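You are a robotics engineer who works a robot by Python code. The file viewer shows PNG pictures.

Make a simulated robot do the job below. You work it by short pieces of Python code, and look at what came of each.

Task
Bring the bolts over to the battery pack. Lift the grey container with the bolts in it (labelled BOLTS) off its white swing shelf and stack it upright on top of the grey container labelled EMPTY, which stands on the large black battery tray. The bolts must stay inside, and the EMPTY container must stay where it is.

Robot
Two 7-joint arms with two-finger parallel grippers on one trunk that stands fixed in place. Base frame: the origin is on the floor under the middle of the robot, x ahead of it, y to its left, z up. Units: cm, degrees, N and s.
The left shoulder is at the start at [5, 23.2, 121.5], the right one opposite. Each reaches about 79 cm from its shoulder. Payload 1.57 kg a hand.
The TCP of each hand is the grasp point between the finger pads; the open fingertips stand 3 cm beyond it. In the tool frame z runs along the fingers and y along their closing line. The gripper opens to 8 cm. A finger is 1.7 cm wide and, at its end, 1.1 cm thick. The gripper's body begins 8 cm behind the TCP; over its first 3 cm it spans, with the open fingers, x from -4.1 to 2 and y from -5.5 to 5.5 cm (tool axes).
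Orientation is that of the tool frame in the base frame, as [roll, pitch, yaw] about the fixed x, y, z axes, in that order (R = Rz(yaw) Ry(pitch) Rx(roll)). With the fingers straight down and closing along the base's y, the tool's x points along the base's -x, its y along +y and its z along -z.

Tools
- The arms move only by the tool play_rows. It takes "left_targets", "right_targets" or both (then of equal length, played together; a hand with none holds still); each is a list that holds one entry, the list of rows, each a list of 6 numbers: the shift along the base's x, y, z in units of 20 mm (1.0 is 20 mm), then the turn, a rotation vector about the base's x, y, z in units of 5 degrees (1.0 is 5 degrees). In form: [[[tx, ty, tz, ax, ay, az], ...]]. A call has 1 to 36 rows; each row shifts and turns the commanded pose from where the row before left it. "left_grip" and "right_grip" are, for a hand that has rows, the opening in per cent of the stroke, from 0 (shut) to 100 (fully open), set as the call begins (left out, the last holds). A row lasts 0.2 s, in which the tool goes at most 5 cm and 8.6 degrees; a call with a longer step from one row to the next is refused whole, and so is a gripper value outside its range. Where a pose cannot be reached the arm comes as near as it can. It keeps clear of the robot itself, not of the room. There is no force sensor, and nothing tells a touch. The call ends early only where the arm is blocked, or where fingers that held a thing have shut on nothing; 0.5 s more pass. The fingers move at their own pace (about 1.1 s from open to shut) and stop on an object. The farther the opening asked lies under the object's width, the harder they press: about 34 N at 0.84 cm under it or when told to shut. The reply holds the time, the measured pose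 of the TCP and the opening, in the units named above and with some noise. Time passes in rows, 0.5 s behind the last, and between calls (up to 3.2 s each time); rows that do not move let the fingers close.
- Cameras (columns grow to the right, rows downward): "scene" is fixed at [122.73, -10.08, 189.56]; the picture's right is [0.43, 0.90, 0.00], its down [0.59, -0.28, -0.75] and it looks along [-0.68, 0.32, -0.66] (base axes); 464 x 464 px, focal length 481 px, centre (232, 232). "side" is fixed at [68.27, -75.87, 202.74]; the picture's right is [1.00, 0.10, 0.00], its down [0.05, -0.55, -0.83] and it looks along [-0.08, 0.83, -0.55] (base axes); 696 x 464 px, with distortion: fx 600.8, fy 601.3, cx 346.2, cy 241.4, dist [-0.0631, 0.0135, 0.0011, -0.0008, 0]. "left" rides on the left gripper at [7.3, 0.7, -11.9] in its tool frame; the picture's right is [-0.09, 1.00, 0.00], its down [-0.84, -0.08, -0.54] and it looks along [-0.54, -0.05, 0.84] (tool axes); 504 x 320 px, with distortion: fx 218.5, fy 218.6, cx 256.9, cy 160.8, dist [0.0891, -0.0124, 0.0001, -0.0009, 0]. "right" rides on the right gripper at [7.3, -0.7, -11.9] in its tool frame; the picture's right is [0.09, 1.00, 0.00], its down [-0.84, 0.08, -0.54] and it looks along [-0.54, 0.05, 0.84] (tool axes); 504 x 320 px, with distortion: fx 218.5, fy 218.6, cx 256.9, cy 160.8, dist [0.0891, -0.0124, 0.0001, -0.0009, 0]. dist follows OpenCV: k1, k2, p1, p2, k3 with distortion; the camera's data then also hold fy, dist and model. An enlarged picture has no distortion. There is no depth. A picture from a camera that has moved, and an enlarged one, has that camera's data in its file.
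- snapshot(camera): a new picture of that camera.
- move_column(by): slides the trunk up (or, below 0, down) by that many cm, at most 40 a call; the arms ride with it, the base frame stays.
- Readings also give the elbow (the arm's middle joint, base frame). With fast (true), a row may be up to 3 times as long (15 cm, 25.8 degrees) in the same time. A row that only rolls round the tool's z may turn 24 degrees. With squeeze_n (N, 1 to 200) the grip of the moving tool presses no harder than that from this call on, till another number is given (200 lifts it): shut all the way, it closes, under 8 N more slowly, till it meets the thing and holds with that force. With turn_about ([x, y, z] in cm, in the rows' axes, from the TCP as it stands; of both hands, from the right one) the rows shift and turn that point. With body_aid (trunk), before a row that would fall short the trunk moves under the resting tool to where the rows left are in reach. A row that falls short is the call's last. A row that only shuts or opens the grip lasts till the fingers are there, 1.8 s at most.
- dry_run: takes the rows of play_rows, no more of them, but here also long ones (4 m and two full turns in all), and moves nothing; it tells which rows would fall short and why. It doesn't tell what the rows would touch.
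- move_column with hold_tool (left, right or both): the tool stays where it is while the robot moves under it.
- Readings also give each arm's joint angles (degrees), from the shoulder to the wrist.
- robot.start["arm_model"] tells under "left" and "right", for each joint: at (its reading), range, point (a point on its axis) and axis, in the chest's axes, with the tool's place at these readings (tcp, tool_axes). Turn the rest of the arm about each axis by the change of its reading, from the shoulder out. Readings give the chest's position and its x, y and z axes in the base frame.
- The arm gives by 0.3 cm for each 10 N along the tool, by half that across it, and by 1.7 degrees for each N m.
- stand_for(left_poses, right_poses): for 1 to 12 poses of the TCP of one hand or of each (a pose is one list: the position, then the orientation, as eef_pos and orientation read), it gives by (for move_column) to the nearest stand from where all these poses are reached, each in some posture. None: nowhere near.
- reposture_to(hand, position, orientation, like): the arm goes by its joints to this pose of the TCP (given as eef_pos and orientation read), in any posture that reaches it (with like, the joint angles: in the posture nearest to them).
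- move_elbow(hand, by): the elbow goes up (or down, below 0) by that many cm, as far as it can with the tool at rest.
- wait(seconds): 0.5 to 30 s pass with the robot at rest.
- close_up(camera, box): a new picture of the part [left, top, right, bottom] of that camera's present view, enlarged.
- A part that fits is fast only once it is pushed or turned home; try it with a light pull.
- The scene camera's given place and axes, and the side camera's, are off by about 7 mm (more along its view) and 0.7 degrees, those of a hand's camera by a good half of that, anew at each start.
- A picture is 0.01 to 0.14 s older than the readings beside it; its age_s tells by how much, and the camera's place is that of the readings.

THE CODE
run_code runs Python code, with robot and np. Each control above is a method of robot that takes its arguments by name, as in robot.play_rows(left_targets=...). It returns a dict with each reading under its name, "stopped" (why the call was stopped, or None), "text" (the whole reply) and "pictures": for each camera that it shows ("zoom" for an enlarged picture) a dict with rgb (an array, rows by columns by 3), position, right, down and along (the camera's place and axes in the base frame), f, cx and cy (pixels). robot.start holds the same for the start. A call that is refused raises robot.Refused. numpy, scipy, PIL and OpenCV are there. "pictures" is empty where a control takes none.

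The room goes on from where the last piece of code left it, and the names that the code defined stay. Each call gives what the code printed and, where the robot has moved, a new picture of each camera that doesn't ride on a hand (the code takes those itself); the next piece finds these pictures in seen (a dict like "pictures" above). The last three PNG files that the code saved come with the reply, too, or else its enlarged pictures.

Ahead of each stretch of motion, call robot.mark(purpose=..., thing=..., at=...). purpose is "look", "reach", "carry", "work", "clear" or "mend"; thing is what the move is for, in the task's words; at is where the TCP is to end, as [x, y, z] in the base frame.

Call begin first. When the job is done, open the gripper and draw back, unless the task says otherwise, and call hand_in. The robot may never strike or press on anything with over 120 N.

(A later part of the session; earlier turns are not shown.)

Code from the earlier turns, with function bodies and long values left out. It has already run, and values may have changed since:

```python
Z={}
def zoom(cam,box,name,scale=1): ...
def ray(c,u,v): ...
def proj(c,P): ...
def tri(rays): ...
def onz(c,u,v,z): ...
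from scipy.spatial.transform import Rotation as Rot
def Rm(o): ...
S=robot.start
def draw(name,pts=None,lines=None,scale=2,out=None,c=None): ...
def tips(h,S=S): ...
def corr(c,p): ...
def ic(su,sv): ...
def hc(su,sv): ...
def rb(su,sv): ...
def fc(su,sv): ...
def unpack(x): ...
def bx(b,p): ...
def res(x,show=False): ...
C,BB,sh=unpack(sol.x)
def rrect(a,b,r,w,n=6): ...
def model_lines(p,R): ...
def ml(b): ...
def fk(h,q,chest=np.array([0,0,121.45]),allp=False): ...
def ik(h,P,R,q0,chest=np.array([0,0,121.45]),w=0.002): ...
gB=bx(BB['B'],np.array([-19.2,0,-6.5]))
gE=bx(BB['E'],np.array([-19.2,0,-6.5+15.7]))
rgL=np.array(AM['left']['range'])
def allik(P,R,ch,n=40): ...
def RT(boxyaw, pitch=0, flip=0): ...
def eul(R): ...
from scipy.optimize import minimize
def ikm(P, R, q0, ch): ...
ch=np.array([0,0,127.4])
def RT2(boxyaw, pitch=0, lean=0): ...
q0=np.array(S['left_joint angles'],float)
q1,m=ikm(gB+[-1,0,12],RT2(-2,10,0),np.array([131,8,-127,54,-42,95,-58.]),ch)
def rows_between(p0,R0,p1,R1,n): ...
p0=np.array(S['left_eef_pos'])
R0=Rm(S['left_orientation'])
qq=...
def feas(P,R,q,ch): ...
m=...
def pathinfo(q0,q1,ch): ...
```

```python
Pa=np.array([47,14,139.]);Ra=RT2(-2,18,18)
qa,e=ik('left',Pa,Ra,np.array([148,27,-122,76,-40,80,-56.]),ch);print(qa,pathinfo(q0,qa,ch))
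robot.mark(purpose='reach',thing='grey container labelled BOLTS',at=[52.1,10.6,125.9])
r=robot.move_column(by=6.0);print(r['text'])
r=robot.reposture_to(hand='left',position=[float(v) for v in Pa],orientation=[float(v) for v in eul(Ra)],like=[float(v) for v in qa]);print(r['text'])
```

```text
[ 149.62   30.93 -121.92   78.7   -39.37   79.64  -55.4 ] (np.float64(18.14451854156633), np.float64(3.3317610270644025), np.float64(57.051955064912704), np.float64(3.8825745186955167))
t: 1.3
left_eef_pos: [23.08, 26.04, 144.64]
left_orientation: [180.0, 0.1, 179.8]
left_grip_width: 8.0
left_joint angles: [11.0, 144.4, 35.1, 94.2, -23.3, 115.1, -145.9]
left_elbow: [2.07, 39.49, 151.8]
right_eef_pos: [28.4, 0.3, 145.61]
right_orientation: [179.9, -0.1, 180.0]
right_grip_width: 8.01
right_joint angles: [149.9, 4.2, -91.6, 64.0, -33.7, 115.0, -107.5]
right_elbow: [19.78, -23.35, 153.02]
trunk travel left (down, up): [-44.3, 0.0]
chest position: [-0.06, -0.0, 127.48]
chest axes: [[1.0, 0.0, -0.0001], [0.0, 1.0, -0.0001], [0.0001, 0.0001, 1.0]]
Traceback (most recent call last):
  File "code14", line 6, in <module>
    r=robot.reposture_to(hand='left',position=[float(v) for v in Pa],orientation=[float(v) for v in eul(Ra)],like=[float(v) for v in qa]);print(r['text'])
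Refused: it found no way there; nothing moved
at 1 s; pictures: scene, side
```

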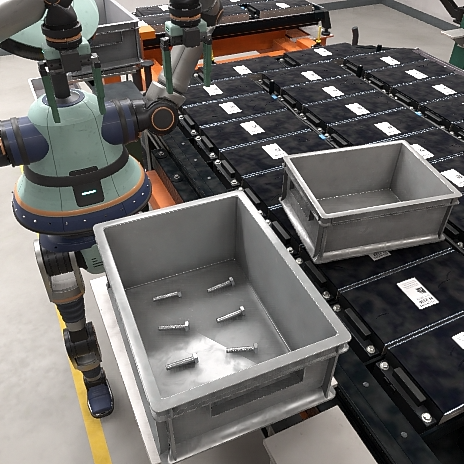

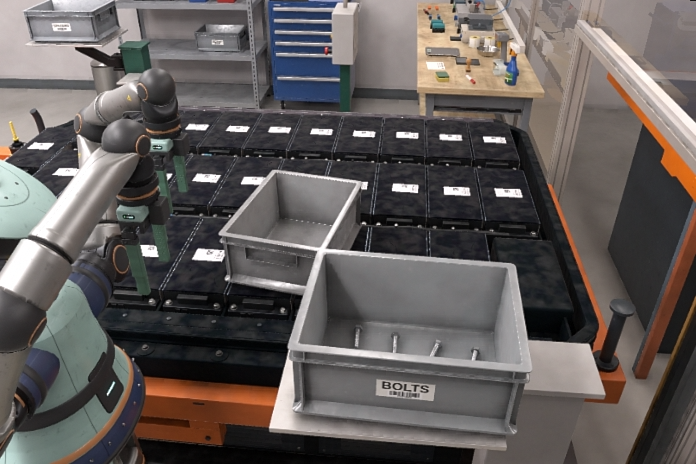

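```python
last=r; q0=np.array(r['left_joint angles'],float)
def pathinfo2(q0,q1,ch):
    ts=np.linspace(0,1,31);Ps=np.array([fk('left',q0+(q1-q0)*t,ch)[0] for t in ts])
    d=Ps[-1]-Ps[0];s=np.clip((Ps-Ps[0])@d/(d@d),0,1)
    return np.linalg.norm(Ps-Ps[0]-np.outer(s,d),axis=1).max(),np.linalg.norm(Ps-Ps[0]-np.outer(ts,d),axis=1).max()
cands=[]
for P in ([47,14,139],[44,17,139],[40,20,139],[36,22,139],[40,26,139]):
  for pit,lean in ((18,18),(10,10),(25,25)):
    for qg in ([135,35,-100,80,-55,90,-45],[155,30,-128,85,-42,80,-55]):
        q,e=ik('left',np.array(P,float),RT2(-2,pit,lean),np.array(qg,float),ch)
        print(P,pit,lean,q.round(0),round(e,2),np.array(pathinfo(q0,q,ch)),np.array(pathinfo2(q0,q,ch)))
        cands.append((P,pit,lean,q))
p0=np.array(r['left_eef_pos']);R0=Rm(r['left_orientation'])
print(robot.dry_run(left_targets=[rows_between(p0,R0,Pa,Ra,12)])['text'])
for nm,P,R in [('a',Pa,Ra),('g+5',gB+[0,0,5],RT(-2)),('pre10',gB+[0,0,11],RT2(-2,10,8))]:
    print(nm,robot.stand_for(left_poses=[list(P)+eul(R)])['text'])
```

```text
[47, 14, 139] 18 18 [136.  35. -99.  79. -55.  89. -47.] 0.0 [19.54  4.13 58.71  3.74] [19.54 22.09]
[47, 14, 139] 18 18 [ 151.   30. -125.   79.  -37.   79.  -57.] 0.0 [17.81  3.23 56.84  3.8 ] [17.81 20.23]
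[47, 14, 139] 10 10 [ 136.   27. -101.   68.  -54.  100.  -48.] 0.0 [20.68  5.38 61.85  1.91] [20.68 23.11]
[47, 14, 139] 10 10 [ 149.   21. -126.   68.  -36.   91.  -57.] 0.0 [19.04  4.76 60.24  1.85] [19.04 21.3 ]
[47, 14, 139] 25 25 [135.  42. -97.  87. -57.  80. -48.] 0.0 [18.88  3.42 56.72  5.05] [18.88 21.44]
[47, 14, 139] 25 25 [ 152.   37. -124.   87.  -39.   69.  -58.] 0.0 [17.17  2.38 54.59  5.36] [17.17 19.58]
[44, 17, 139] 18 18 [138.  43. -98.  86. -55.  91. -46.] 0.0 [18.42  3.83 53.49  5.01] [18.42 20.49]
[44, 17, 139] 18 18 [ 156.   37. -126.   86.  -38.   80.  -56.] 0.0 [16.91  3.01 52.13  4.98] [16.91 18.84]
[44, 17, 139] 10 10 [ 139.   34. -101.   77.  -53.  101.  -46.] 0.0 [19.32  4.83 56.04  3.84] [19.32 21.32]
[44, 17, 139] 10 10 [ 154.   29. -127.   77.  -36.   91.  -56.] 0.0 [17.82  4.18 54.92  3.77] [17.82 19.61]
[44, 17, 139] 25 25 [137.  50. -96.  93. -56.  82. -47.] 0.0 [17.85  3.21 51.76  6.06] [17.85 19.93]
[44, 17, 139] 25 25 [ 157.   44. -125.   93.  -40.   71.  -57.] 0.0 [16.42  2.37 50.21  6.14] [16.42 18.4 ]
[40, 20, 139] 18 18 [142.  51. -97.  94. -54.  94. -44.] 0.0 [17.27  3.52 47.87  7.55] [17.27 18.82]
[40, 20, 139] 18 18 [ 163.   45. -128.   94.  -39.   82.  -55.] 0.0 [16.13  2.88 47.12  7.53] [16.13 17.54]
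[40, 20, 139] 10 10 [ 142.   43. -100.   87.  -52.  103.  -43.] 0.0 [17.99  4.32 49.93  6.97] [17.99 19.49]
[40, 20, 139] 10 10 [ 160.   36. -129.   87.  -37.   92.  -55.] 0.0 [16.73  3.73 49.41  6.91] [16.73 18.01]
[40, 20, 139] 25 25 [140.  58. -95. 101. -55.  86. -46.] 0.0 [16.77  2.99 46.37  8.19] [16.77 18.34]
[40, 20, 139] 25 25 [ 164.   53. -126.  101.  -41.   75.  -56.] 0.0 [15.85  2.44 45.57  8.19] [15.85 17.32]
[36, 22, 139] 18 18 [145.  57. -96. 101. -52.  97. -41.] 0.0 [16.34  3.21 43.28 10.73] [16.34 17.48]
[36, 22, 139] 18 18 [ 169.   52. -128.  101.  -40.   86.  -52.] 0.0 [15.63  2.79 43.08 10.73] [15.63 16.66]
[36, 22, 139] 10 10 [146.  49. -99.  95. -50. 105. -40.] 0.0 [16.98  3.9  45.01 10.47] [16.98 18.05]
[36, 22, 139] 10 10 [ 167.   43. -130.   95.  -37.   94.  -52.] 0.0 [15.96  3.41 44.98 10.43] [15.96 16.87]
[36, 22, 139] 25 25 [144.  64. -93. 106. -53.  90. -44.] 0.0 [15.88  2.76 41.95 11.15] [15.88 17.05]
[36, 22, 139] 25 25 [ 170.   60. -126.  106.  -42.   80.  -53.] 0.0 [15.53  2.51 41.93 11.15] [15.53 16.63]
[40, 26, 139] 18 18 [142.  57. -98.  92. -55.  99. -51.] 0.0 [17.86  4.16 46.21  7.46] [17.86 18.17]
[40, 26, 139] 18 18 [ 164.   52. -130.   92.  -42.   88.  -61.] 0.0 [16.95  4.04 46.3   7.32] [16.95 17.19]
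[40, 26, 139] 10 10 [ 143.   50. -101.   85.  -55.  107.  -50.] 0.0 [18.55  5.13 48.33  6.86] [18.55 18.77]
[40, 26, 139] 10 10 [ 162.   43. -132.   85.  -41.   96.  -61.] 0.0 [17.34  4.98 48.68  6.61] [17.34 17.5 ]
[40, 26, 139] 25 25 [141.  64. -95.  97. -55.  92. -54.] 0.0 [17.28  3.47 44.62  8.15] [17.28 17.65]
[40, 26, 139] 25 25 [ 165.   59. -128.   97.  -44.   82.  -62.] 0.0 [16.83  3.48 44.73  8.07] [16.83 17.09]
every row is in reach
a by: 0.0
g+5 by: 0.0
pre10 by: 0.0
at 1 s; pictures: scene, side
```

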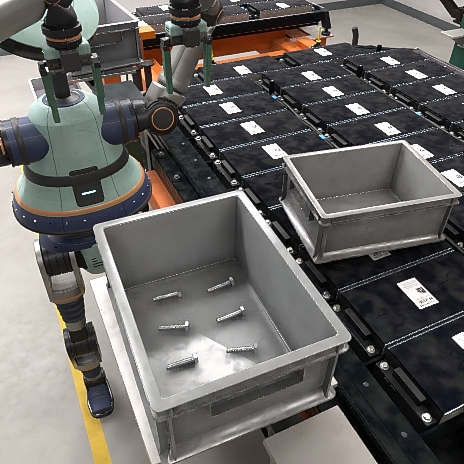

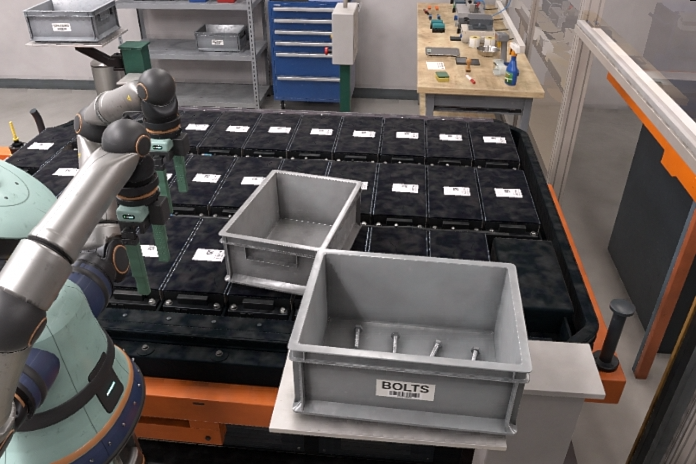

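```python
fl=lambda a:[float(v) for v in a]
for P,pit,lean in (([44,17,139],18,18),([40,20,139],18,18),([36,22,139],14,14)):
    Pa=np.array(P,float);Ra=RT2(-2,pit,lean)
    qa,e=ik('left',Pa,Ra,np.array([153,32,-125,85,-42,80,-55.]),ch)
    try:
        r=robot.reposture_to(hand='left',position=fl(Pa),orientation=fl(eul(Ra)),like=fl(qa));print(r['text']);last=r;break
    except robot.Refused as ex: print(P,ex)
```

```text
[44, 17, 139] it found no way there; nothing moved
[40, 20, 139] it found no way there; nothing moved
[36, 22, 139] it found no way there; nothing moved
at 1 s; pictures: scene, side
```

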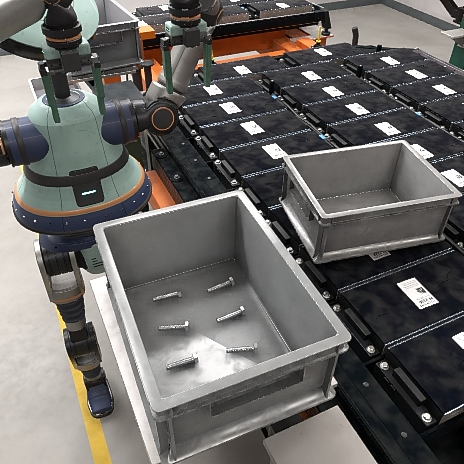

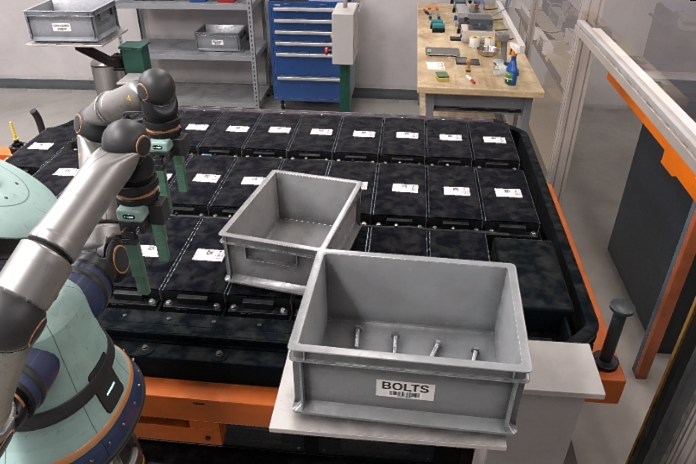

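```python
def rows_path(p0,R0,wps):
    rows=[]
    for P,R,n in wps:
        rows+=rows_between(p0,R0,np.array(P,float),R,n);p0=np.array(P,float);R0=R
    return rows
print(ikm(np.array([47,14,139.]),RT2(-2,18,18),np.array([-45,146,85,78,-55,96,-42.]),ch))
for lean in (6,18,25):
    w=[([47,14,139],RT2(-2,18,18),8),(gB+[0,0,11],RT2(-2,12,lean+5),3),(gB,RT2(-2,0,lean),5),(gB+[0,0,3],RT2(-2,6,lean),2)]
    print(lean,robot.dry_run(left_targets=[rows_path(p0,R0,w)])['text'])
```

```text
(array([-49.69, 144.43,  89.99,  78.68, -60.92,  92.95, -44.33]), np.float64(2.5725242239284936))
6 left hand would fall short: row 9, 10, 11, 12, 13, 14, 15, 16, 17, 18 (row 9: joint 2 at its end (1 is at the shoulder); short by 1.2 cm and 2.0 degrees; another posture of the arm reaches the last pose; with body_aid the robot looks for a place from which the rows are in reach)
18 left hand would fall short: row 9, 10, 11, 12, 13, 14, 15, 16, 17, 18 (row 9: joint 2 at its end (1 is at the shoulder); short by 0.7 cm and 1.0 degrees; another posture of the arm reaches the last pose; with body_aid the robot looks for a place from which the rows are in reach)
25 left hand would fall short: row 10, 11, 12, 13, 14, 15, 16, 17, 18 (row 10: joint 2 at its end (1 is at the shoulder); short by 1.7 cm and 4.0 degrees; another posture of the arm reaches the last pose; with body_aid the robot looks for a place from which the rows are in reach)
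at 1 s; pictures: scene, side
```

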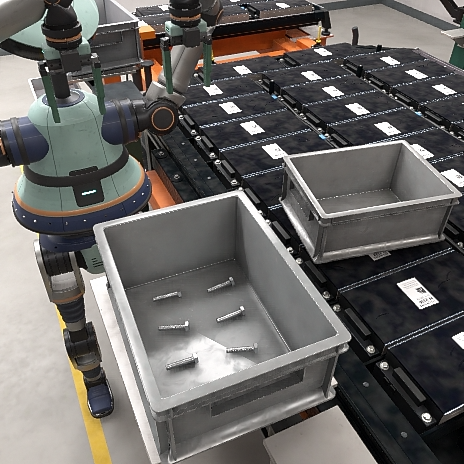

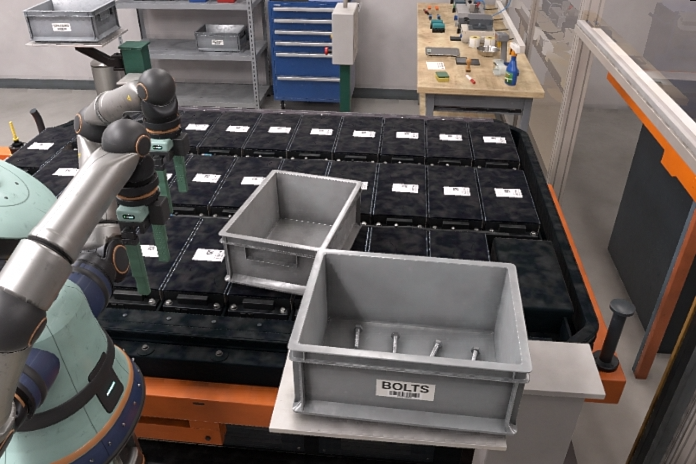

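```python
Pg=bx(BB['B'],np.array([-19.2,-0.35,-6.3]));Rg=RT2(-2,0,6)
tail=[(Pg+[-0.3,1,11.3],RT2(-2,10,10),2),(Pg,Rg,3)]
qa,e=ik('left',np.array([47,14,139.]),RT2(-2,18,18),np.array([136,35,-99,79,-55,89,-47.]),ch)
w=[(*fk('left',q0+(qa-q0)*t,ch),1) for t in np.linspace(0,1,25)[1:]]
w=[(P,Rot.from_matrix(R).as_matrix(),n) for P,R,n in w]
import time;t0=time.time()
print(robot.dry_run(left_targets=[rows_path(p0,R0,w+tail)])['text'],time.time()-t0)
for mid,pit,lean in (([32,40,130],10,50),([35,35,125],20,70),([35,30,125],30,90),([30,50,125],20,40),([38,25,128],60,60),([40,24,128],80,20)):
    w=[(mid,RT2(-2,pit,lean),14),([46,15,139],RT2(-2,18,18),14)]
    print(mid,pit,lean,robot.dry_run(left_targets=[rows_path(p0,R0,w+tail)])['text'][:170])
```

```text
every row is in reach 0.14935517311096191
[32, 40, 130] 10 50 left hand would fall short: row 29, 30 (row 29: joint 2 at its end (1 is at the shoulder); short by 1.7 cm and 3.0 degrees; another posture of the arm reaches the last po
[35, 35, 125] 20 70 left hand would fall short: row 29, 30 (row 29: joint 2 at its end (1 is at the shoulder); short by 1.7 cm and 3.0 degrees; another posture of the arm reaches the last po
[35, 30, 125] 30 90 left hand would fall short: row 29, 30 (row 29: joint 2 at its end (1 is at the shoulder); short by 1.7 cm and 3.0 degrees; another posture of the arm reaches the last po
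[30, 50, 125] 20 40 left hand would fall short: row 29, 30 (row 29: joint 2 at its end (1 is at the shoulder); short by 1.6 cm and 3.0 degrees; another posture of the arm reaches the last po
[38, 25, 128] 60 60 every row is in reach
[40, 24, 128] 80 20 left hand would fall short: row 12, 13, 14 (row 12: joint 4 at its end (1 is at the shoulder); short by 0.4 cm and 2.0 degrees; another posture of the arm reaches the las
at 1 s; pictures: scene, side
```

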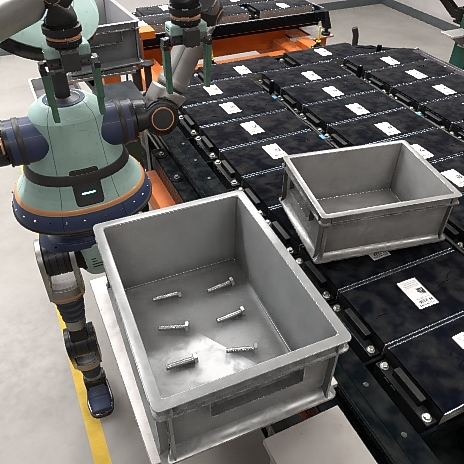

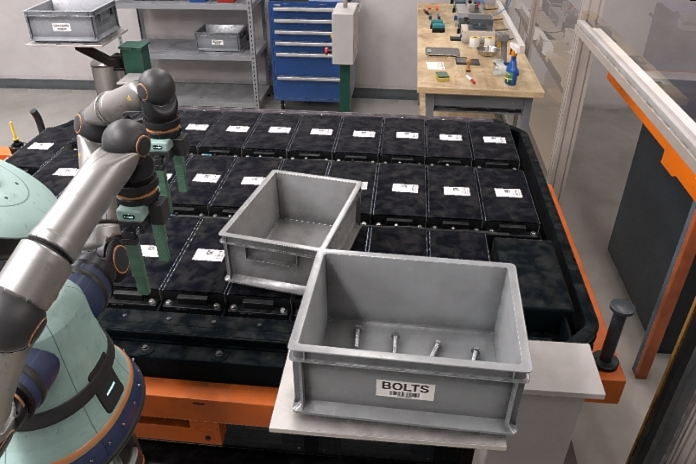

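```python
from scipy.spatial.transform import Slerp
def slerp(Ra,Rb,t): return Rot.from_rotvec(Rot.from_matrix(Rb@Ra.T).as_rotvec()*t).as_matrix()@Ra
def fkpath(qa,n,kp=1,kr=1):
    Pe,Re=fk('left',qa,ch);w=[]
    for t in np.linspace(0,1,n+1)[1:]:
        P,R=fk('left',q0+(qa-q0)*t,ch);R=Rot.from_matrix(R).as_matrix()
        Ps=p0+(Pe-p0)*t;Rs=slerp(R0,Rot.from_matrix(Re).as_matrix(),t)
        w.append((Ps+(P-Ps)*kp,slerp(Rs,R,kr),1))
    return w
PE=bx(BB['E'],np.array([-19.2,-0.35,-6.3+15.7]))
def carry(pit,lean): return [(Pg+[0,0,3.5],RT2(-2,pit,lean),1),(PE+[0,0,3.5],RT2(80,pit,lean),4),(PE,RT2(80,pit,lean),1),(PE,RT2(80,0,lean),1)]
for kp,kr in ((1,1),(.7,1),(.4,1),(1,.8),(.8,.8),(.6,.8),(.6,.6),(0,1),(0,1.3)):
    rows=rows_path(p0,R0,fkpath(qa,24,kp,kr)+tail+carry(6,6));A=np.array(rows[:24])
    print(kp,kr,np.linalg.norm(A[:,:3],axis=1).max()*2,np.linalg.norm(A[:,3:],axis=1).max()*5,robot.dry_run(left_targets=[rows])['text'][:150])
for lean in (0,6,12):
  for pit in (0,6,15,25):
    tl=[tail[0],(Pg,RT2(-2,0,lean),3)]
    rows=rows_path(p0,R0,fkpath(qa,24)+tl+carry(pit,lean))
    print(lean,pit,robot.dry_run(left_targets=[rows])['text'][:150])
```

```text
1 1 3.0048442977565815 10.619756495672231 every row is in reach
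0.7 1 2.3832819184375214 10.619756495672231 left hand would fall short: row 25, 26, 27, 28, 29, 30, 31 (row 25: joint 2 at its end (1 is at the shoulder); short by 2.0 cm and 4.0 degrees; anothe
0.4 1 1.7991818727573263 10.619756495672231 left hand would fall short: row 25, 26, 27, 28, 29, 30, 31 (row 25: joint 2 at its end (1 is at the shoulder); short by 2.0 cm and 4.0 degrees; anothe
1 0.8 3.0048442977565815 9.16877524225332 left hand would fall short: row 25, 26, 27, 28, 29, 30, 31 (row 25: joint 2 at its end (1 is at the shoulder); short by 2.2 cm and 4.0 degrees; anothe
0.8 0.8 2.585149779797369 9.16877524225332 left hand would fall short: row 25, 26, 27, 28, 29, 30, 31 (row 25: joint 2 at its end (1 is at the shoulder); short by 2.0 cm and 4.0 degrees; anothe
0.6 0.8 2.1843503565633005 9.16877524225332 left hand would fall short: row 25, 26, 27, 28, 29, 30, 31 (row 25: joint 2 at its end (1 is at the shoulder); short by 2.1 cm and 4.0 degrees; anothe
0.6 0.6 2.1843503565633005 7.732104653754429 left hand would fall short: row 25, 26, 27, 28, 29, 30, 31 (row 25: joint 2 at its end (1 is at the shoulder); short by 2.1 cm and 4.0 degrees; anothe
0 1 1.1402801312680844 10.619756495672231 left hand would fall short: row 25, 26, 27, 28, 29, 30, 31 (row 25: joint 2 at its end (1 is at the shoulder); short by 2.1 cm and 4.0 degrees; anothe
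0 1.3 1.1402801312680844 12.812416592153467 left hand would fall short: row 25, 26, 27, 28, 29, 30, 31 (row 25: joint 2 at its end (1 is at the shoulder); short by 2.0 cm and 4.0 degrees; anothe
0 0 every row is in reach
0 6 every row is in reach
0 15 every row is in reach
0 25 every row is in reach
6 0 every row is in reach
6 6 every row is in reach
6 15 every row is in reach
6 25 every row is in reach
12 0 every row is in reach
12 6 every row is in reach
12 15 every row is in reach
12 25 every row is in reach
at 1 s; pictures: scene, side
```

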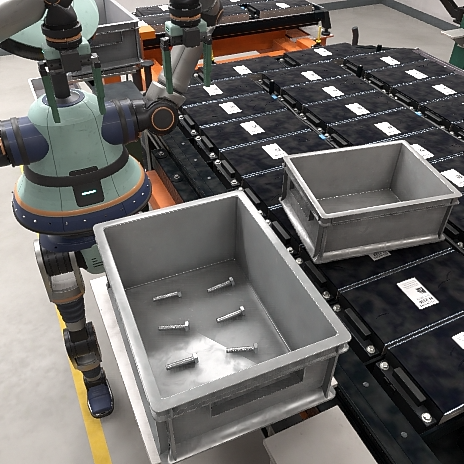

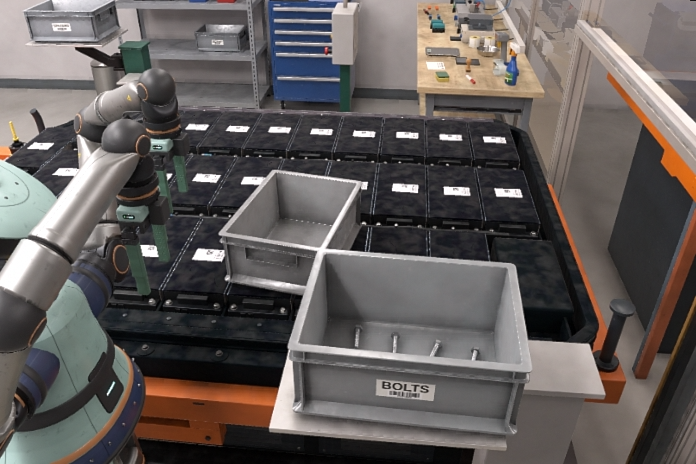

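```python
Ppre=Pg+[-0.3,1,11.3];Rpre=RT2(-2,10,10)
def resample(w,p0,R0,n,mp=4.0,mr=7.5):
    Ps=[p0]+[np.array(x[0],float) for x in w];Rs=[R0]+[x[1] for x in w]
    c=np.r_[0,np.cumsum([max(np.linalg.norm(Ps[i+1]-Ps[i])/mp,np.degrees(Rot.from_matrix(Rs[i+1]@Rs[i].T).magnitude())/mr)+1e-9 for i in range(len(w))])]
    sl=Slerp(c,Rot.from_matrix(np.array(Rs)));Ps=np.array(Ps)
    return [(np.array([np.interp(s,c,Ps[:,k]) for k in range(3)]),sl(min(s,c[-1])).as_matrix(),1) for s in np.linspace(0,c[-1],n+1)[1:]],c[-1]
ok={}
for k in (0.9,0.95,1,1.05,1.1):
    w,cost=resample(fkpath(qa,80,k,k)+[(Ppre,Rpre,1)],p0,R0,32)
    t=robot.dry_run(left_targets=[rows_path(p0,R0,w+[(Pg,Rg,3)])])['text'];ok[k]=t.startswith('every')
    T=np.array([P+R@np.array(v) for P,R,_ in w for v in ([0,5.2,3],[0,-5.2,3],[10,2,-10],[10,-2,-10],[-4.1,0,-8],[0,5.5,-8],[0,-5.5,-8])])
    clr=np.linalg.norm(np.maximum(0,np.maximum(np.array([51,-5,100])-T,T-[92,26,132.3])),axis=1).min()
    print(k,round(cost,1),round(clr,1),T[:,2].min().round(1),t[:60])
if ok[1]:
    w,_=resample(fkpath(qa,80)+[(Ppre,Rpre,1)],p0,R0,32)
    robot.mark(purpose='reach',thing='grey container labelled BOLTS',at=fl(Pg))
    r=robot.play_rows(left_targets=[rows_path(p0,R0,w)],left_grip=100);print(r['text'],r['pictures'].keys());last=r
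```

```text
0.9 20.9 2.9 130.9 left hand would fall short: row 31, 32 (row 31: joint 2 at i
0.95 21.6 2.9 130.6 left hand would fall short: row 31, 32 (row 31: joint 2 at i
1 22.3 2.9 130.4 left hand would fall short: row 31, 32 (row 31: joint 2 at i
1.05 22.9 2.9 130.1 every row is in reach
1.1 23.6 2.9 129.8 every row is in reach
at 1 s; pictures: scene, side
```

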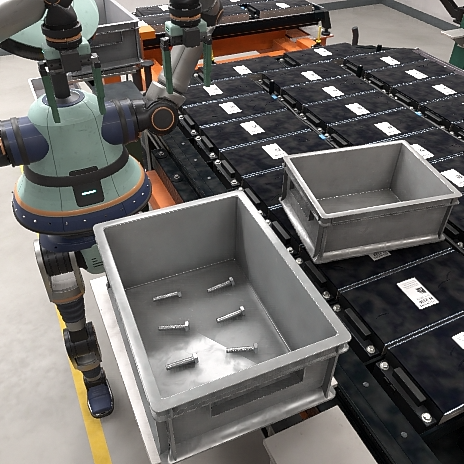

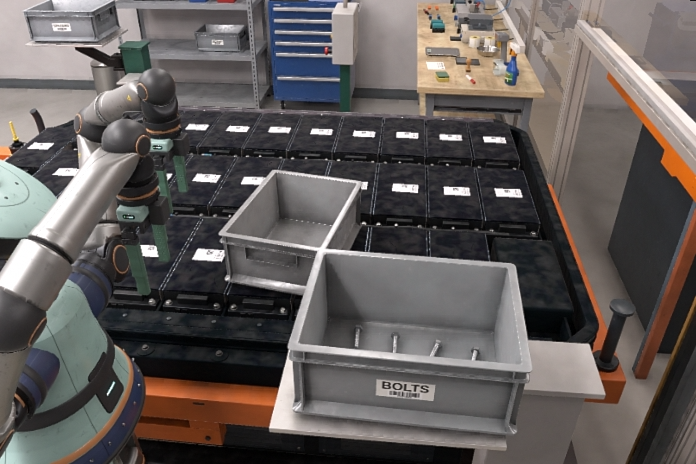

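```python
for kp in (0.8,1.0,1.1,1.2,1.35):
    o=[]
    for kr in (1.0,1.1,1.2,1.35):
        s=''
        for n in (28,32):
            w,cost=resample(fkpath(qa,80,kp,kr)+[(Ppre,Rpre,1)],p0,R0,n)
            t=robot.dry_run(left_targets=[rows_path(p0,R0,w+[(Pg,Rg,1),(Pg+[0,0,3.5],RT2(-2,6,6),1),(PE+[0,0,3.5],RT2(80,6,6),1),(PE,RT2(80,0,6),1)])])['text']
            s+='Y' if t.startswith('every') else 'n'
        o.append(s+f'({cost:.0f})')
    print(kp,o)
```

```text
0.8 ['nn(21)', 'YY(22)', 'YY(24)', 'YY(25)']
1.0 ['nn(22)', 'YY(23)', 'YY(24)', 'YY(26)']
1.1 ['YY(23)', 'YY(24)', 'YY(25)', 'YY(26)']
1.2 ['nn(23)', 'YY(24)', 'YY(25)', 'YY(27)']
1.35 ['nn(24)', 'YY(25)', 'YY(26)', 'YY(27)']
at 1 s; pictures: scene, side
```

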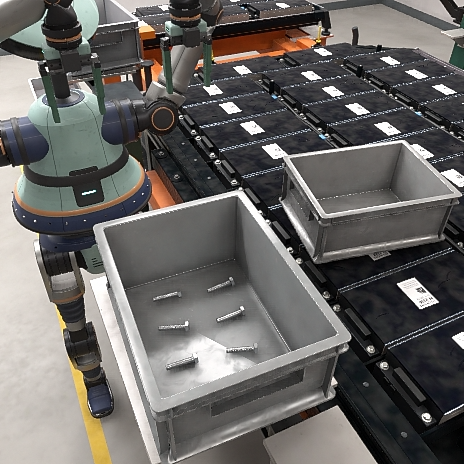

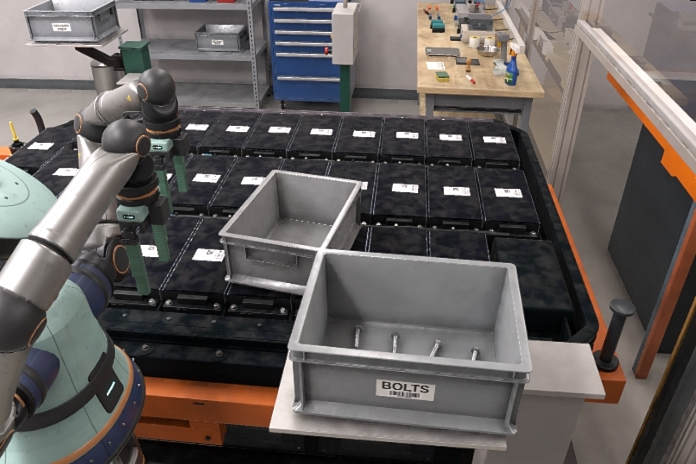

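```python
def boxdist(P,b):
    l=(np.atleast_2d(P)-b[:3])@Rm([0,0,b[3]])
    return np.linalg.norm(np.maximum(0,np.maximum(np.array([-20,-15,-17])-l,l-[20,15,0])),axis=1)
for kp,kr in ((0.9,1.2),(0.9,1.15)):
    w,cost=resample(fkpath(qa,80,kp,kr)+[(Ppre,Rpre,1)],p0,R0,90)
    q=q0.copy()
    for i,(P,R,_) in enumerate(w):
        q,e=ik('left',P,R,q,ch,w=.01);pts=fk('left',q,ch,True)[2]
        T=np.array([P+R@np.array(v) for v in ([0,5.2,3],[0,-5.2,3],[10,2,-10],[10,-2,-10],[-4.1,0,-8],[0,5.5,-8],[0,-5.5,-8])])
        if i%6==5: print(P,q.round(0),round(e,2),'elb',pts[3].round(0),'wr',pts[5].round(0),boxdist(np.linspace(pts[3],pts[5],8),BB['E']).min().round(1),boxdist(T,BB['B']).min().round(1))
    print()
```

```text
[ 23.07  28.53 145.  ] [  16.  139.   30.   94.  -24.  113. -140.] 0.0 elb [  0.  42. 150.] wr [ 21.  31. 166.] 42.4 29.5
[ 23.09  31.12 145.01] [  22.  134.   25.   94.  -26.  111. -134.] 0.0 elb [ -1.  44. 148.] wr [ 20.  36. 165.] 40.5 29.0
[ 23.22  33.69 144.61] [  29.  128.   19.   94.  -27.  109. -127.] 0.0 elb [ -2.  46. 145.] wr [ 18.  40. 164.] 38.2 28.4
[ 23.61  36.12 143.75] [  36.  121.   12.   95.  -29.  107. -120.] 0.0 elb [ -3.  48. 141.] wr [ 17.  45. 162.] 35.4 27.9
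[ 24.43  38.26 142.42] [  47.  114.    2.   95.  -31.  104. -113.] 0.0 elb [ -2.  50. 137.] wr [ 17.  49. 159.] 32.1 27.1
[ 25.95  39.85 140.66] [  59.  110.  -13.   95.  -31.  100. -108.] 0.0 elb [ -2.  51. 134.] wr [ 17.  53. 155.] 29.8 25.8
[ 28.49  40.43 138.6 ] [  65.  110.  -27.   95.  -27.   94. -108.] 0.0 elb [ -2.  51. 133.] wr [ 20.  55. 150.] 28.3 23.4
[ 32.49  39.13 136.6 ] [  62.  104.  -31.   93.  -24.   89. -104.] 0.0 elb [  1.  52. 132.] wr [ 25.  56. 146.] 24.7 18.9
[ 37.26  35.2  135.56] [ 63.  85. -26.  90. -35.  91. -87.] 0.01 elb [  9.  52. 127.] wr [ 32.  53. 145.] 17.1 12.5
[ 40.95  30.04 135.71] [ 75.  69. -31.  87. -46.  96. -73.] 0.0 elb [ 17.  50. 126.] wr [ 37.  48. 146.] 12.6 7.3
[ 43.59  24.3  136.44] [ 87.  55. -39.  84. -55. 100. -62.] 0.0 elb [ 23.  47. 128.] wr [ 41.  41. 149.] 15.1 5.2
[ 45.24  19.2  137.31] [ 97.  45. -46.  81. -65. 104. -52.] 0.0 elb [ 27.  43. 132.] wr [ 43.  33. 153.] 19.8 4.4
[ 46.21  15.98 138.08] [105.  37. -53.  79. -73. 107. -45.] 0.0 elb [ 28.  40. 135.] wr [ 42.  26. 156.] 24.1 4.7
[ 46.96  14.07 138.95] [111.  31. -58.  79. -80. 109. -39.] 0.0 elb [ 29.  37. 138.] wr [ 41.  21. 158.] 27.8 5.6
[ 51.83  11.64 137.25] [114.  16. -66.  54. -86. 114. -48.] 0.01 elb [ 31.  30. 140.] wr [ 48.  15. 158.] 34.0 3.0

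[ 23.07  28.55 145.  ] [  16.  139.   30.   94.  -25.  113. -140.] 0.0 elb [  0.  42. 150.] wr [ 21.  31. 166.] 42.4 29.5
[ 23.09  31.16 145.01] [  22.  134.   25.   94.  -26.  111. -134.] 0.0 elb [ -1.  44. 148.] wr [ 20.  35. 165.] 40.5 29.0
[ 23.23  33.75 144.59] [  28.  128.   19.   94.  -28.  109. -128.] 0.0 elb [ -2.  46. 145.] wr [ 18.  40. 164.] 38.2 28.4
[ 23.63  36.19 143.72] [  35.  121.   12.   94.  -29.  107. -121.] 0.0 elb [ -3.  48. 141.] wr [ 17.  45. 162.] 35.5 27.9
[ 24.48  38.33 142.37] [  45.  115.    3.   94.  -31.  105. -114.] 0.0 elb [ -2.  50. 138.] wr [ 17.  49. 159.] 32.3 27.1
[ 26.03  39.89 140.59] [  57.  110.  -11.   94.  -32.  102. -109.] 0.0 elb [ -2.  51. 134.] wr [ 18.  53. 155.] 29.7 25.7
[ 28.63  40.42 138.51] [  62.  109.  -24.   94.  -28.   95. -108.] 0.0 elb [ -2.  51. 133.] wr [ 20.  55. 151.] 28.1 23.2
[ 32.71  39.01 136.52] [  58.  102.  -27.   92.  -26.   90. -103.] 0.0 elb [  1.  52. 132.] wr [ 25.  56. 147.] 24.4 18.6
[ 37.37  35.08 135.56] [ 62.  82. -22.  90. -39.  94. -85.] 0.01 elb [ 10.  52. 127.] wr [ 32.  53. 145.] 15.7 12.3
[ 40.96  30.02 135.71] [ 75.  66. -29.  87. -49.  98. -71.] 0.0 elb [ 18.  50. 126.] wr [ 37.  48. 146.] 12.3 7.3
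[ 43.55  24.41 136.43] [ 86.  54. -36.  84. -58. 102. -61.] 0.0 elb [ 23.  46. 128.] wr [ 41.  41. 149.] 15.1 5.1
[ 45.23  19.24 137.31] [ 96.  44. -44.  81. -66. 105. -52.] 0.0 elb [ 27.  43. 131.] wr [ 43.  33. 153.] 19.7 4.4
[ 46.21  15.96 138.09] [104.  36. -51.  80. -74. 108. -44.] 0.0 elb [ 29.  39. 135.] wr [ 42.  26. 156.] 24.0 4.7
[ 46.98  14.04 138.97] [110.  31. -56.  79. -82. 110. -39.] 0.0 elb [ 29.  37. 137.] wr [ 41.  21. 158.] 27.7 5.6
[ 51.83  11.64 137.25] [114.  16. -64.  54. -87. 115. -48.] 0.01 elb [ 31.  29. 140.] wr [ 48.  15. 158.] 33.9 3.0
at 1 s; pictures: none, as the robot has not moved
```

```python
w,cost=resample(fkpath(qa,80,0.9,1.2)+[(Ppre,Rpre,1)],p0,R0,30)
rows=rows_path(p0,R0,w)
t=robot.dry_run(left_targets=[rows])['text'];print(t)
if t.startswith('every'):
    robot.mark(purpose='reach',thing='grey container labelled BOLTS',at=fl(Pg))
    r=robot.play_rows(left_targets=[rows],left_grip=100);print(r['text'],r['pictures'].keys());last=r
    cmdP,cmdR=Ppre.copy(),Rpre.copy()
    print(Ppre,eul(Rpre))
    Z['L1']=robot.snapshot(camera='left')['pictures']['left']
    def dense(L): return [(np.concatenate([np.linspace(l[i],l[i+1],12) for i in range(len(l)-1)]),c) for l,c in L]
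    def vis(L,c):
        out=[]
        for l,col in dense(L):
            d=l-c['position'];ok=(d@c['along'])/np.linalg.norm(d,axis=1)>0.55
            idx=np.where(ok)[0]
            for seg in np.split(idx,np.where(np.diff(idx)>1)[0]+1):
                if len(seg)>1: out.append((l[seg],col))
        return out
    draw('L1',lines=vis(ml(BB['B'])[:2],Z['L1']))
```

```text
every row is in reach
t: 7.9
left_eef_pos: [51.85, 11.61, 137.32]
left_orientation: [-170.0, -10.0, -93.6]
left_grip_width: 8.0
left_joint angles: [120.8, 17.6, -80.8, 53.6, -73.7, 107.5, -49.5]
left_elbow: [29.38, 30.34, 142.39]
right_eef_pos: [28.42, 0.36, 145.57]
right_orientation: [180.0, -0.1, 180.0]
right_grip_width: 8.01
right_joint angles: [150.0, 4.2, -91.5, 63.9, -33.7, 115.0, -107.5]
right_elbow: [19.72, -23.47, 152.88]
left joints allow a turn about the tool's z of: [120.0, -230.0]
trunk travel left (down, up): [-44.3, 0.0]
chest position: [0.02, 0.04, 127.51]
chest axes: [[1.0, 0.0, 0.0003], [0.0, 1.0, -0.0007], [-0.0003, 0.0007, 1.0]] dict_keys([])
[ 51.83  11.64 137.25] [np.float64(-169.8489182889519), np.float64(-9.846551939834061), np.float64(-93.75378345809351)]
at 8 s; pictures: scene, side, L1.png
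```

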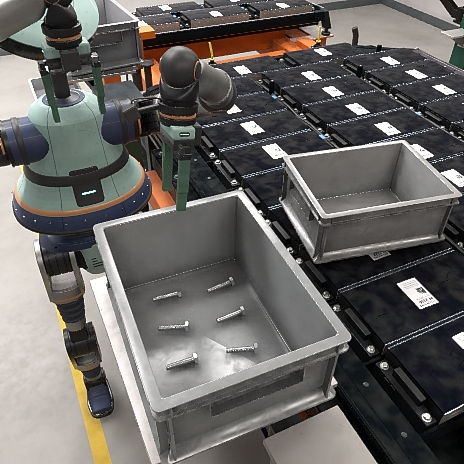

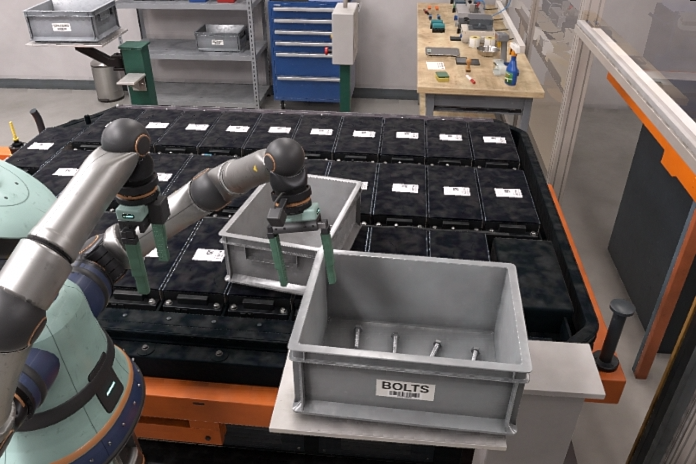

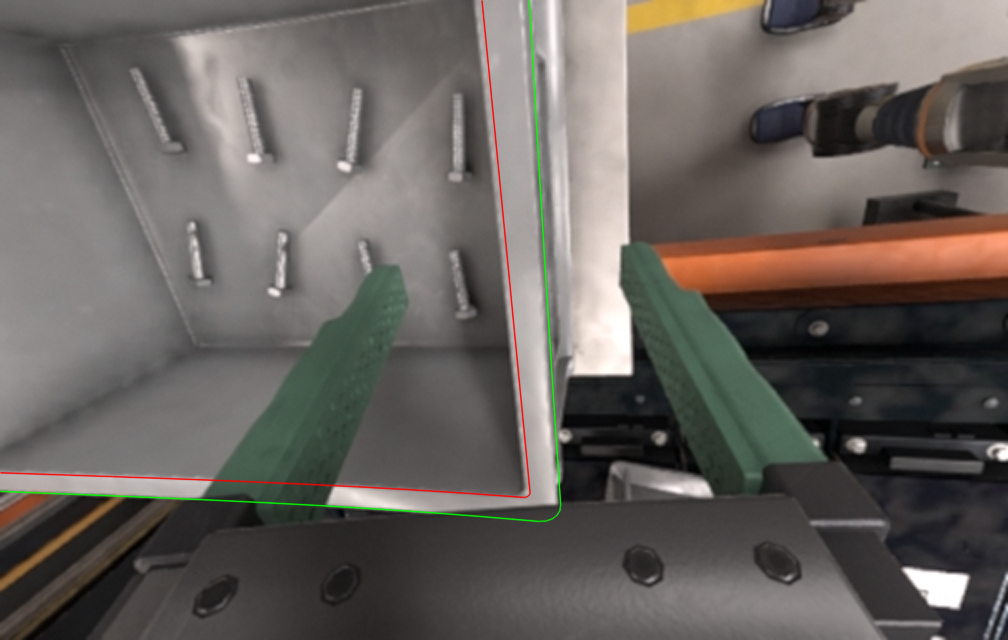

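```python
Pg=bx(BB['B'],np.array([-19.15,-0.35,-6.4]));LEAN=6;Rg=RT2(-2,0,LEAN)
def go(wps,grip=None,**kw):
    global cmdP,cmdR,last
    rows=rows_path(cmdP,cmdR,wps)
    a=dict(left_targets=[rows],**kw)
    if grip is not None:a['left_grip']=grip
    r=robot.play_rows(**a);last=r
    cmdP,cmdR=np.array(wps[-1][0],float),wps[-1][1]
    print('stopped',r['stopped'],'t',r['t'],'pos',r['left_eef_pos'],'cmd',cmdP,'rot err',np.degrees(Rot.from_matrix(Rm(r['left_orientation'])@cmdR.T).as_rotvec()),'w',r['left_grip_width'],'q',r['left_joint angles'],'chest',r['chest position'])
    if r['stopped']: print(r['text'])
    return r
t=robot.dry_run(left_targets=[rows_path(cmdP,cmdR,[(Pg,Rg,6),(Pg+[0,0,3.5],RT2(-2,6,6),3),(PE+[0,0,3.5],RT2(80,6,6),22),(PE,RT2(80,0,6),3)])])['text'];print(t)
if t.startswith('every'):
    r=go([(Pg,Rg,7)],grip=65)
    if not r['stopped']: r=go([(Pg,Rg,1)],grip=0)
    zoom('side',[235,190,385,330],'sdG',2)
    Z['L2']=robot.snapshot(camera='left')['pictures']['left'];draw('L2')
```

```text
every row is in reach
stopped None t 9.7 pos [52.26, 10.48, 125.79] cmd [ 52.18  10.64 125.85] rot err [-0.1  0.   0.2] w 5.2 q [109.5, 18.1, -84.7, 60.4, -74.3, 104.5, -45.5] chest [0.01, 0.11, 127.5]
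stopped None t 11.1 pos [52.29, 10.54, 125.94] cmd [ 52.18  10.64 125.85] rot err [-0.25 -1.58  0.27] w 1.8 q [109.6, 18.9, -84.6, 62.1, -75.0, 103.4, -44.9] chest [0.02, 0.13, 127.5]
sdG (460, 696, 3) 1969.8 467.0 168.8
at 11 s; pictures: scene, side, sdG.png, L2.png
```

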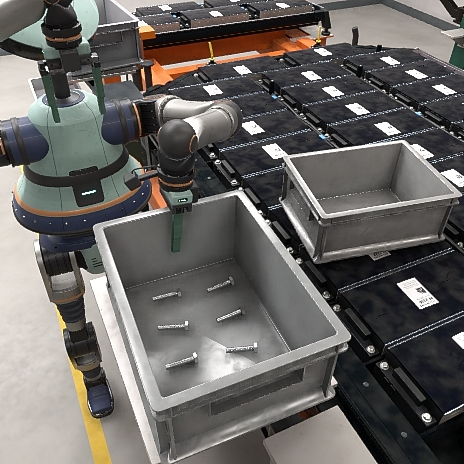

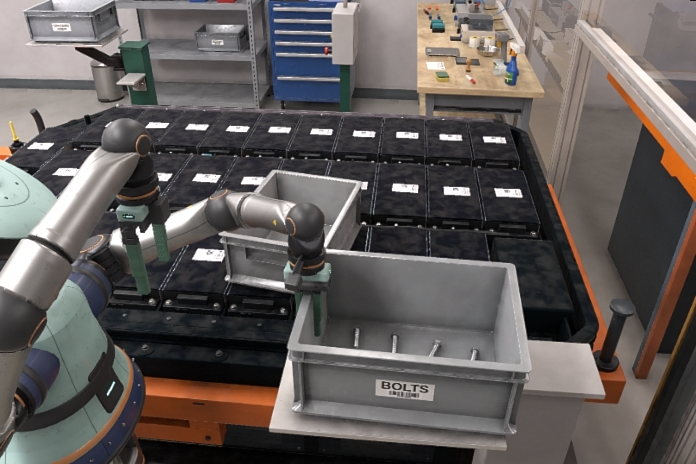

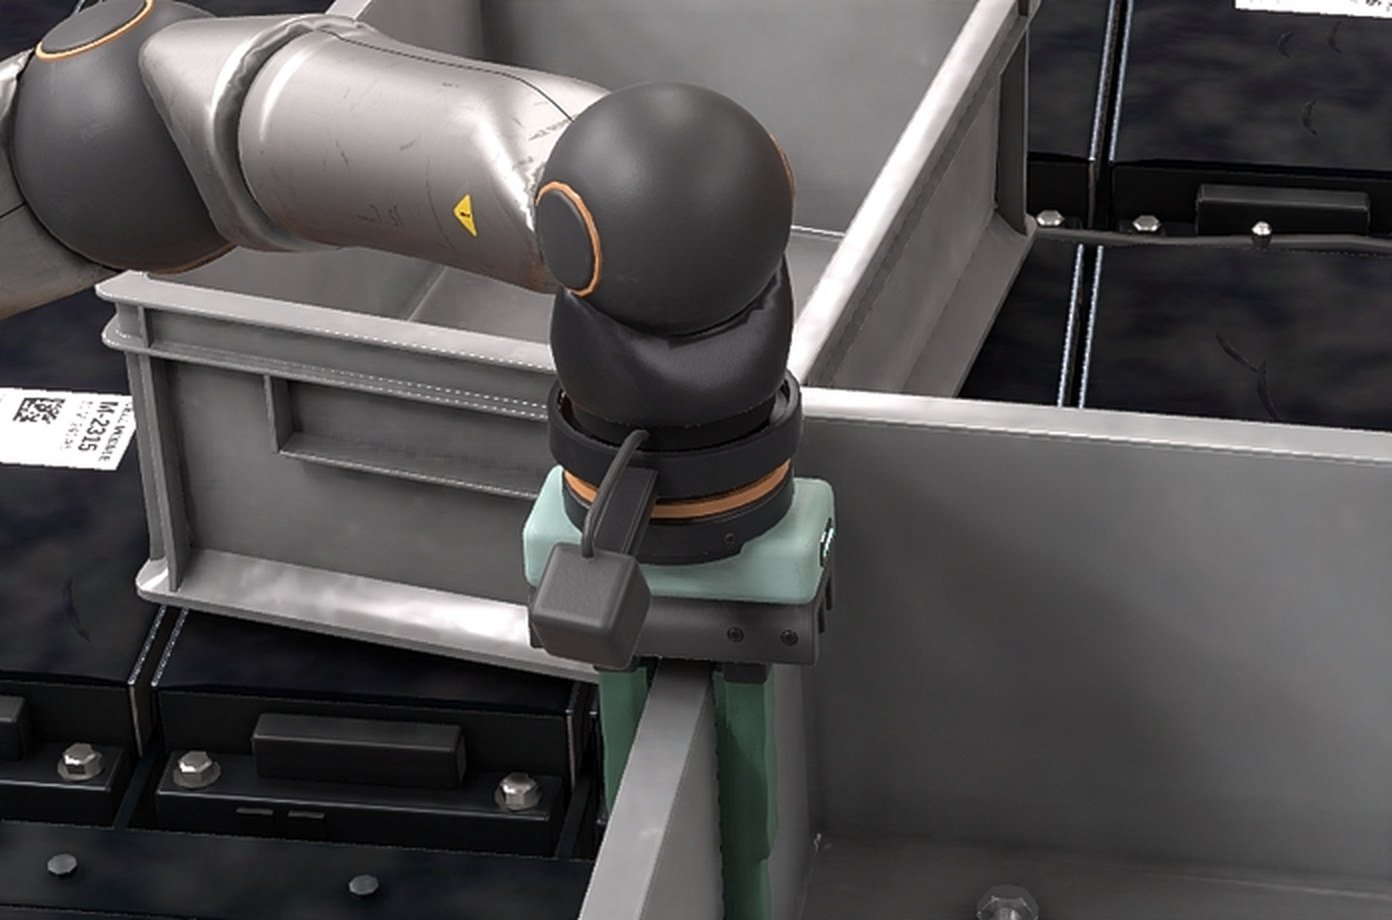

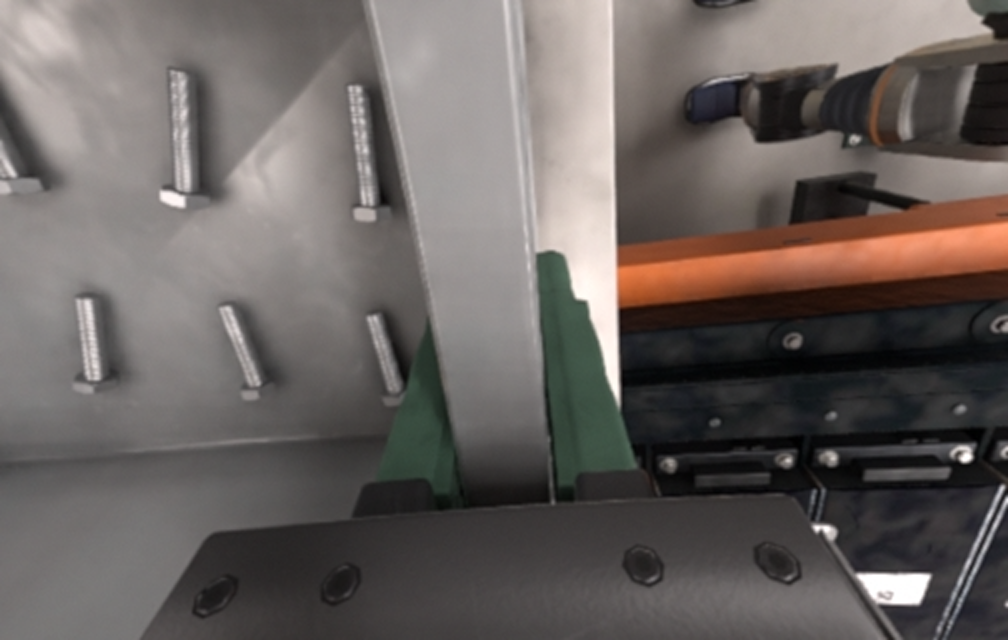

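```python
robot.mark(purpose='carry',thing='grey container labelled BOLTS',at=fl(PE))
r=go([(Pg+[0,0,0.6],RT2(-2,4,LEAN),3),(Pg+[0,0,3.5],RT2(-2,6,LEAN),4)])
zoom('side',[270,210,550,450],'sdB1',2);zoom('scene',[80,160,380,460],'scB1',2)
Z['L3']=robot.snapshot(camera='left')['pictures']['left'];draw('L3')
```

```text
stopped None t 13.1 pos [51.94, 10.74, 129.25] cmd [ 52.18  10.64 129.35] rot err [-0.19  0.94  0.23] w 2.22 q [113.1, 19.7, -83.2, 63.7, -75.3, 104.2, -43.7] chest [0.15, 0.1, 127.45]
sdB1 (460, 696, 3) 1136.8 224.7 59.8
scB1 (464, 464, 3) 743.8 235.1 111.4
at 13 s; pictures: scene, side, sdB1.png, scB1.png, L3.png
```

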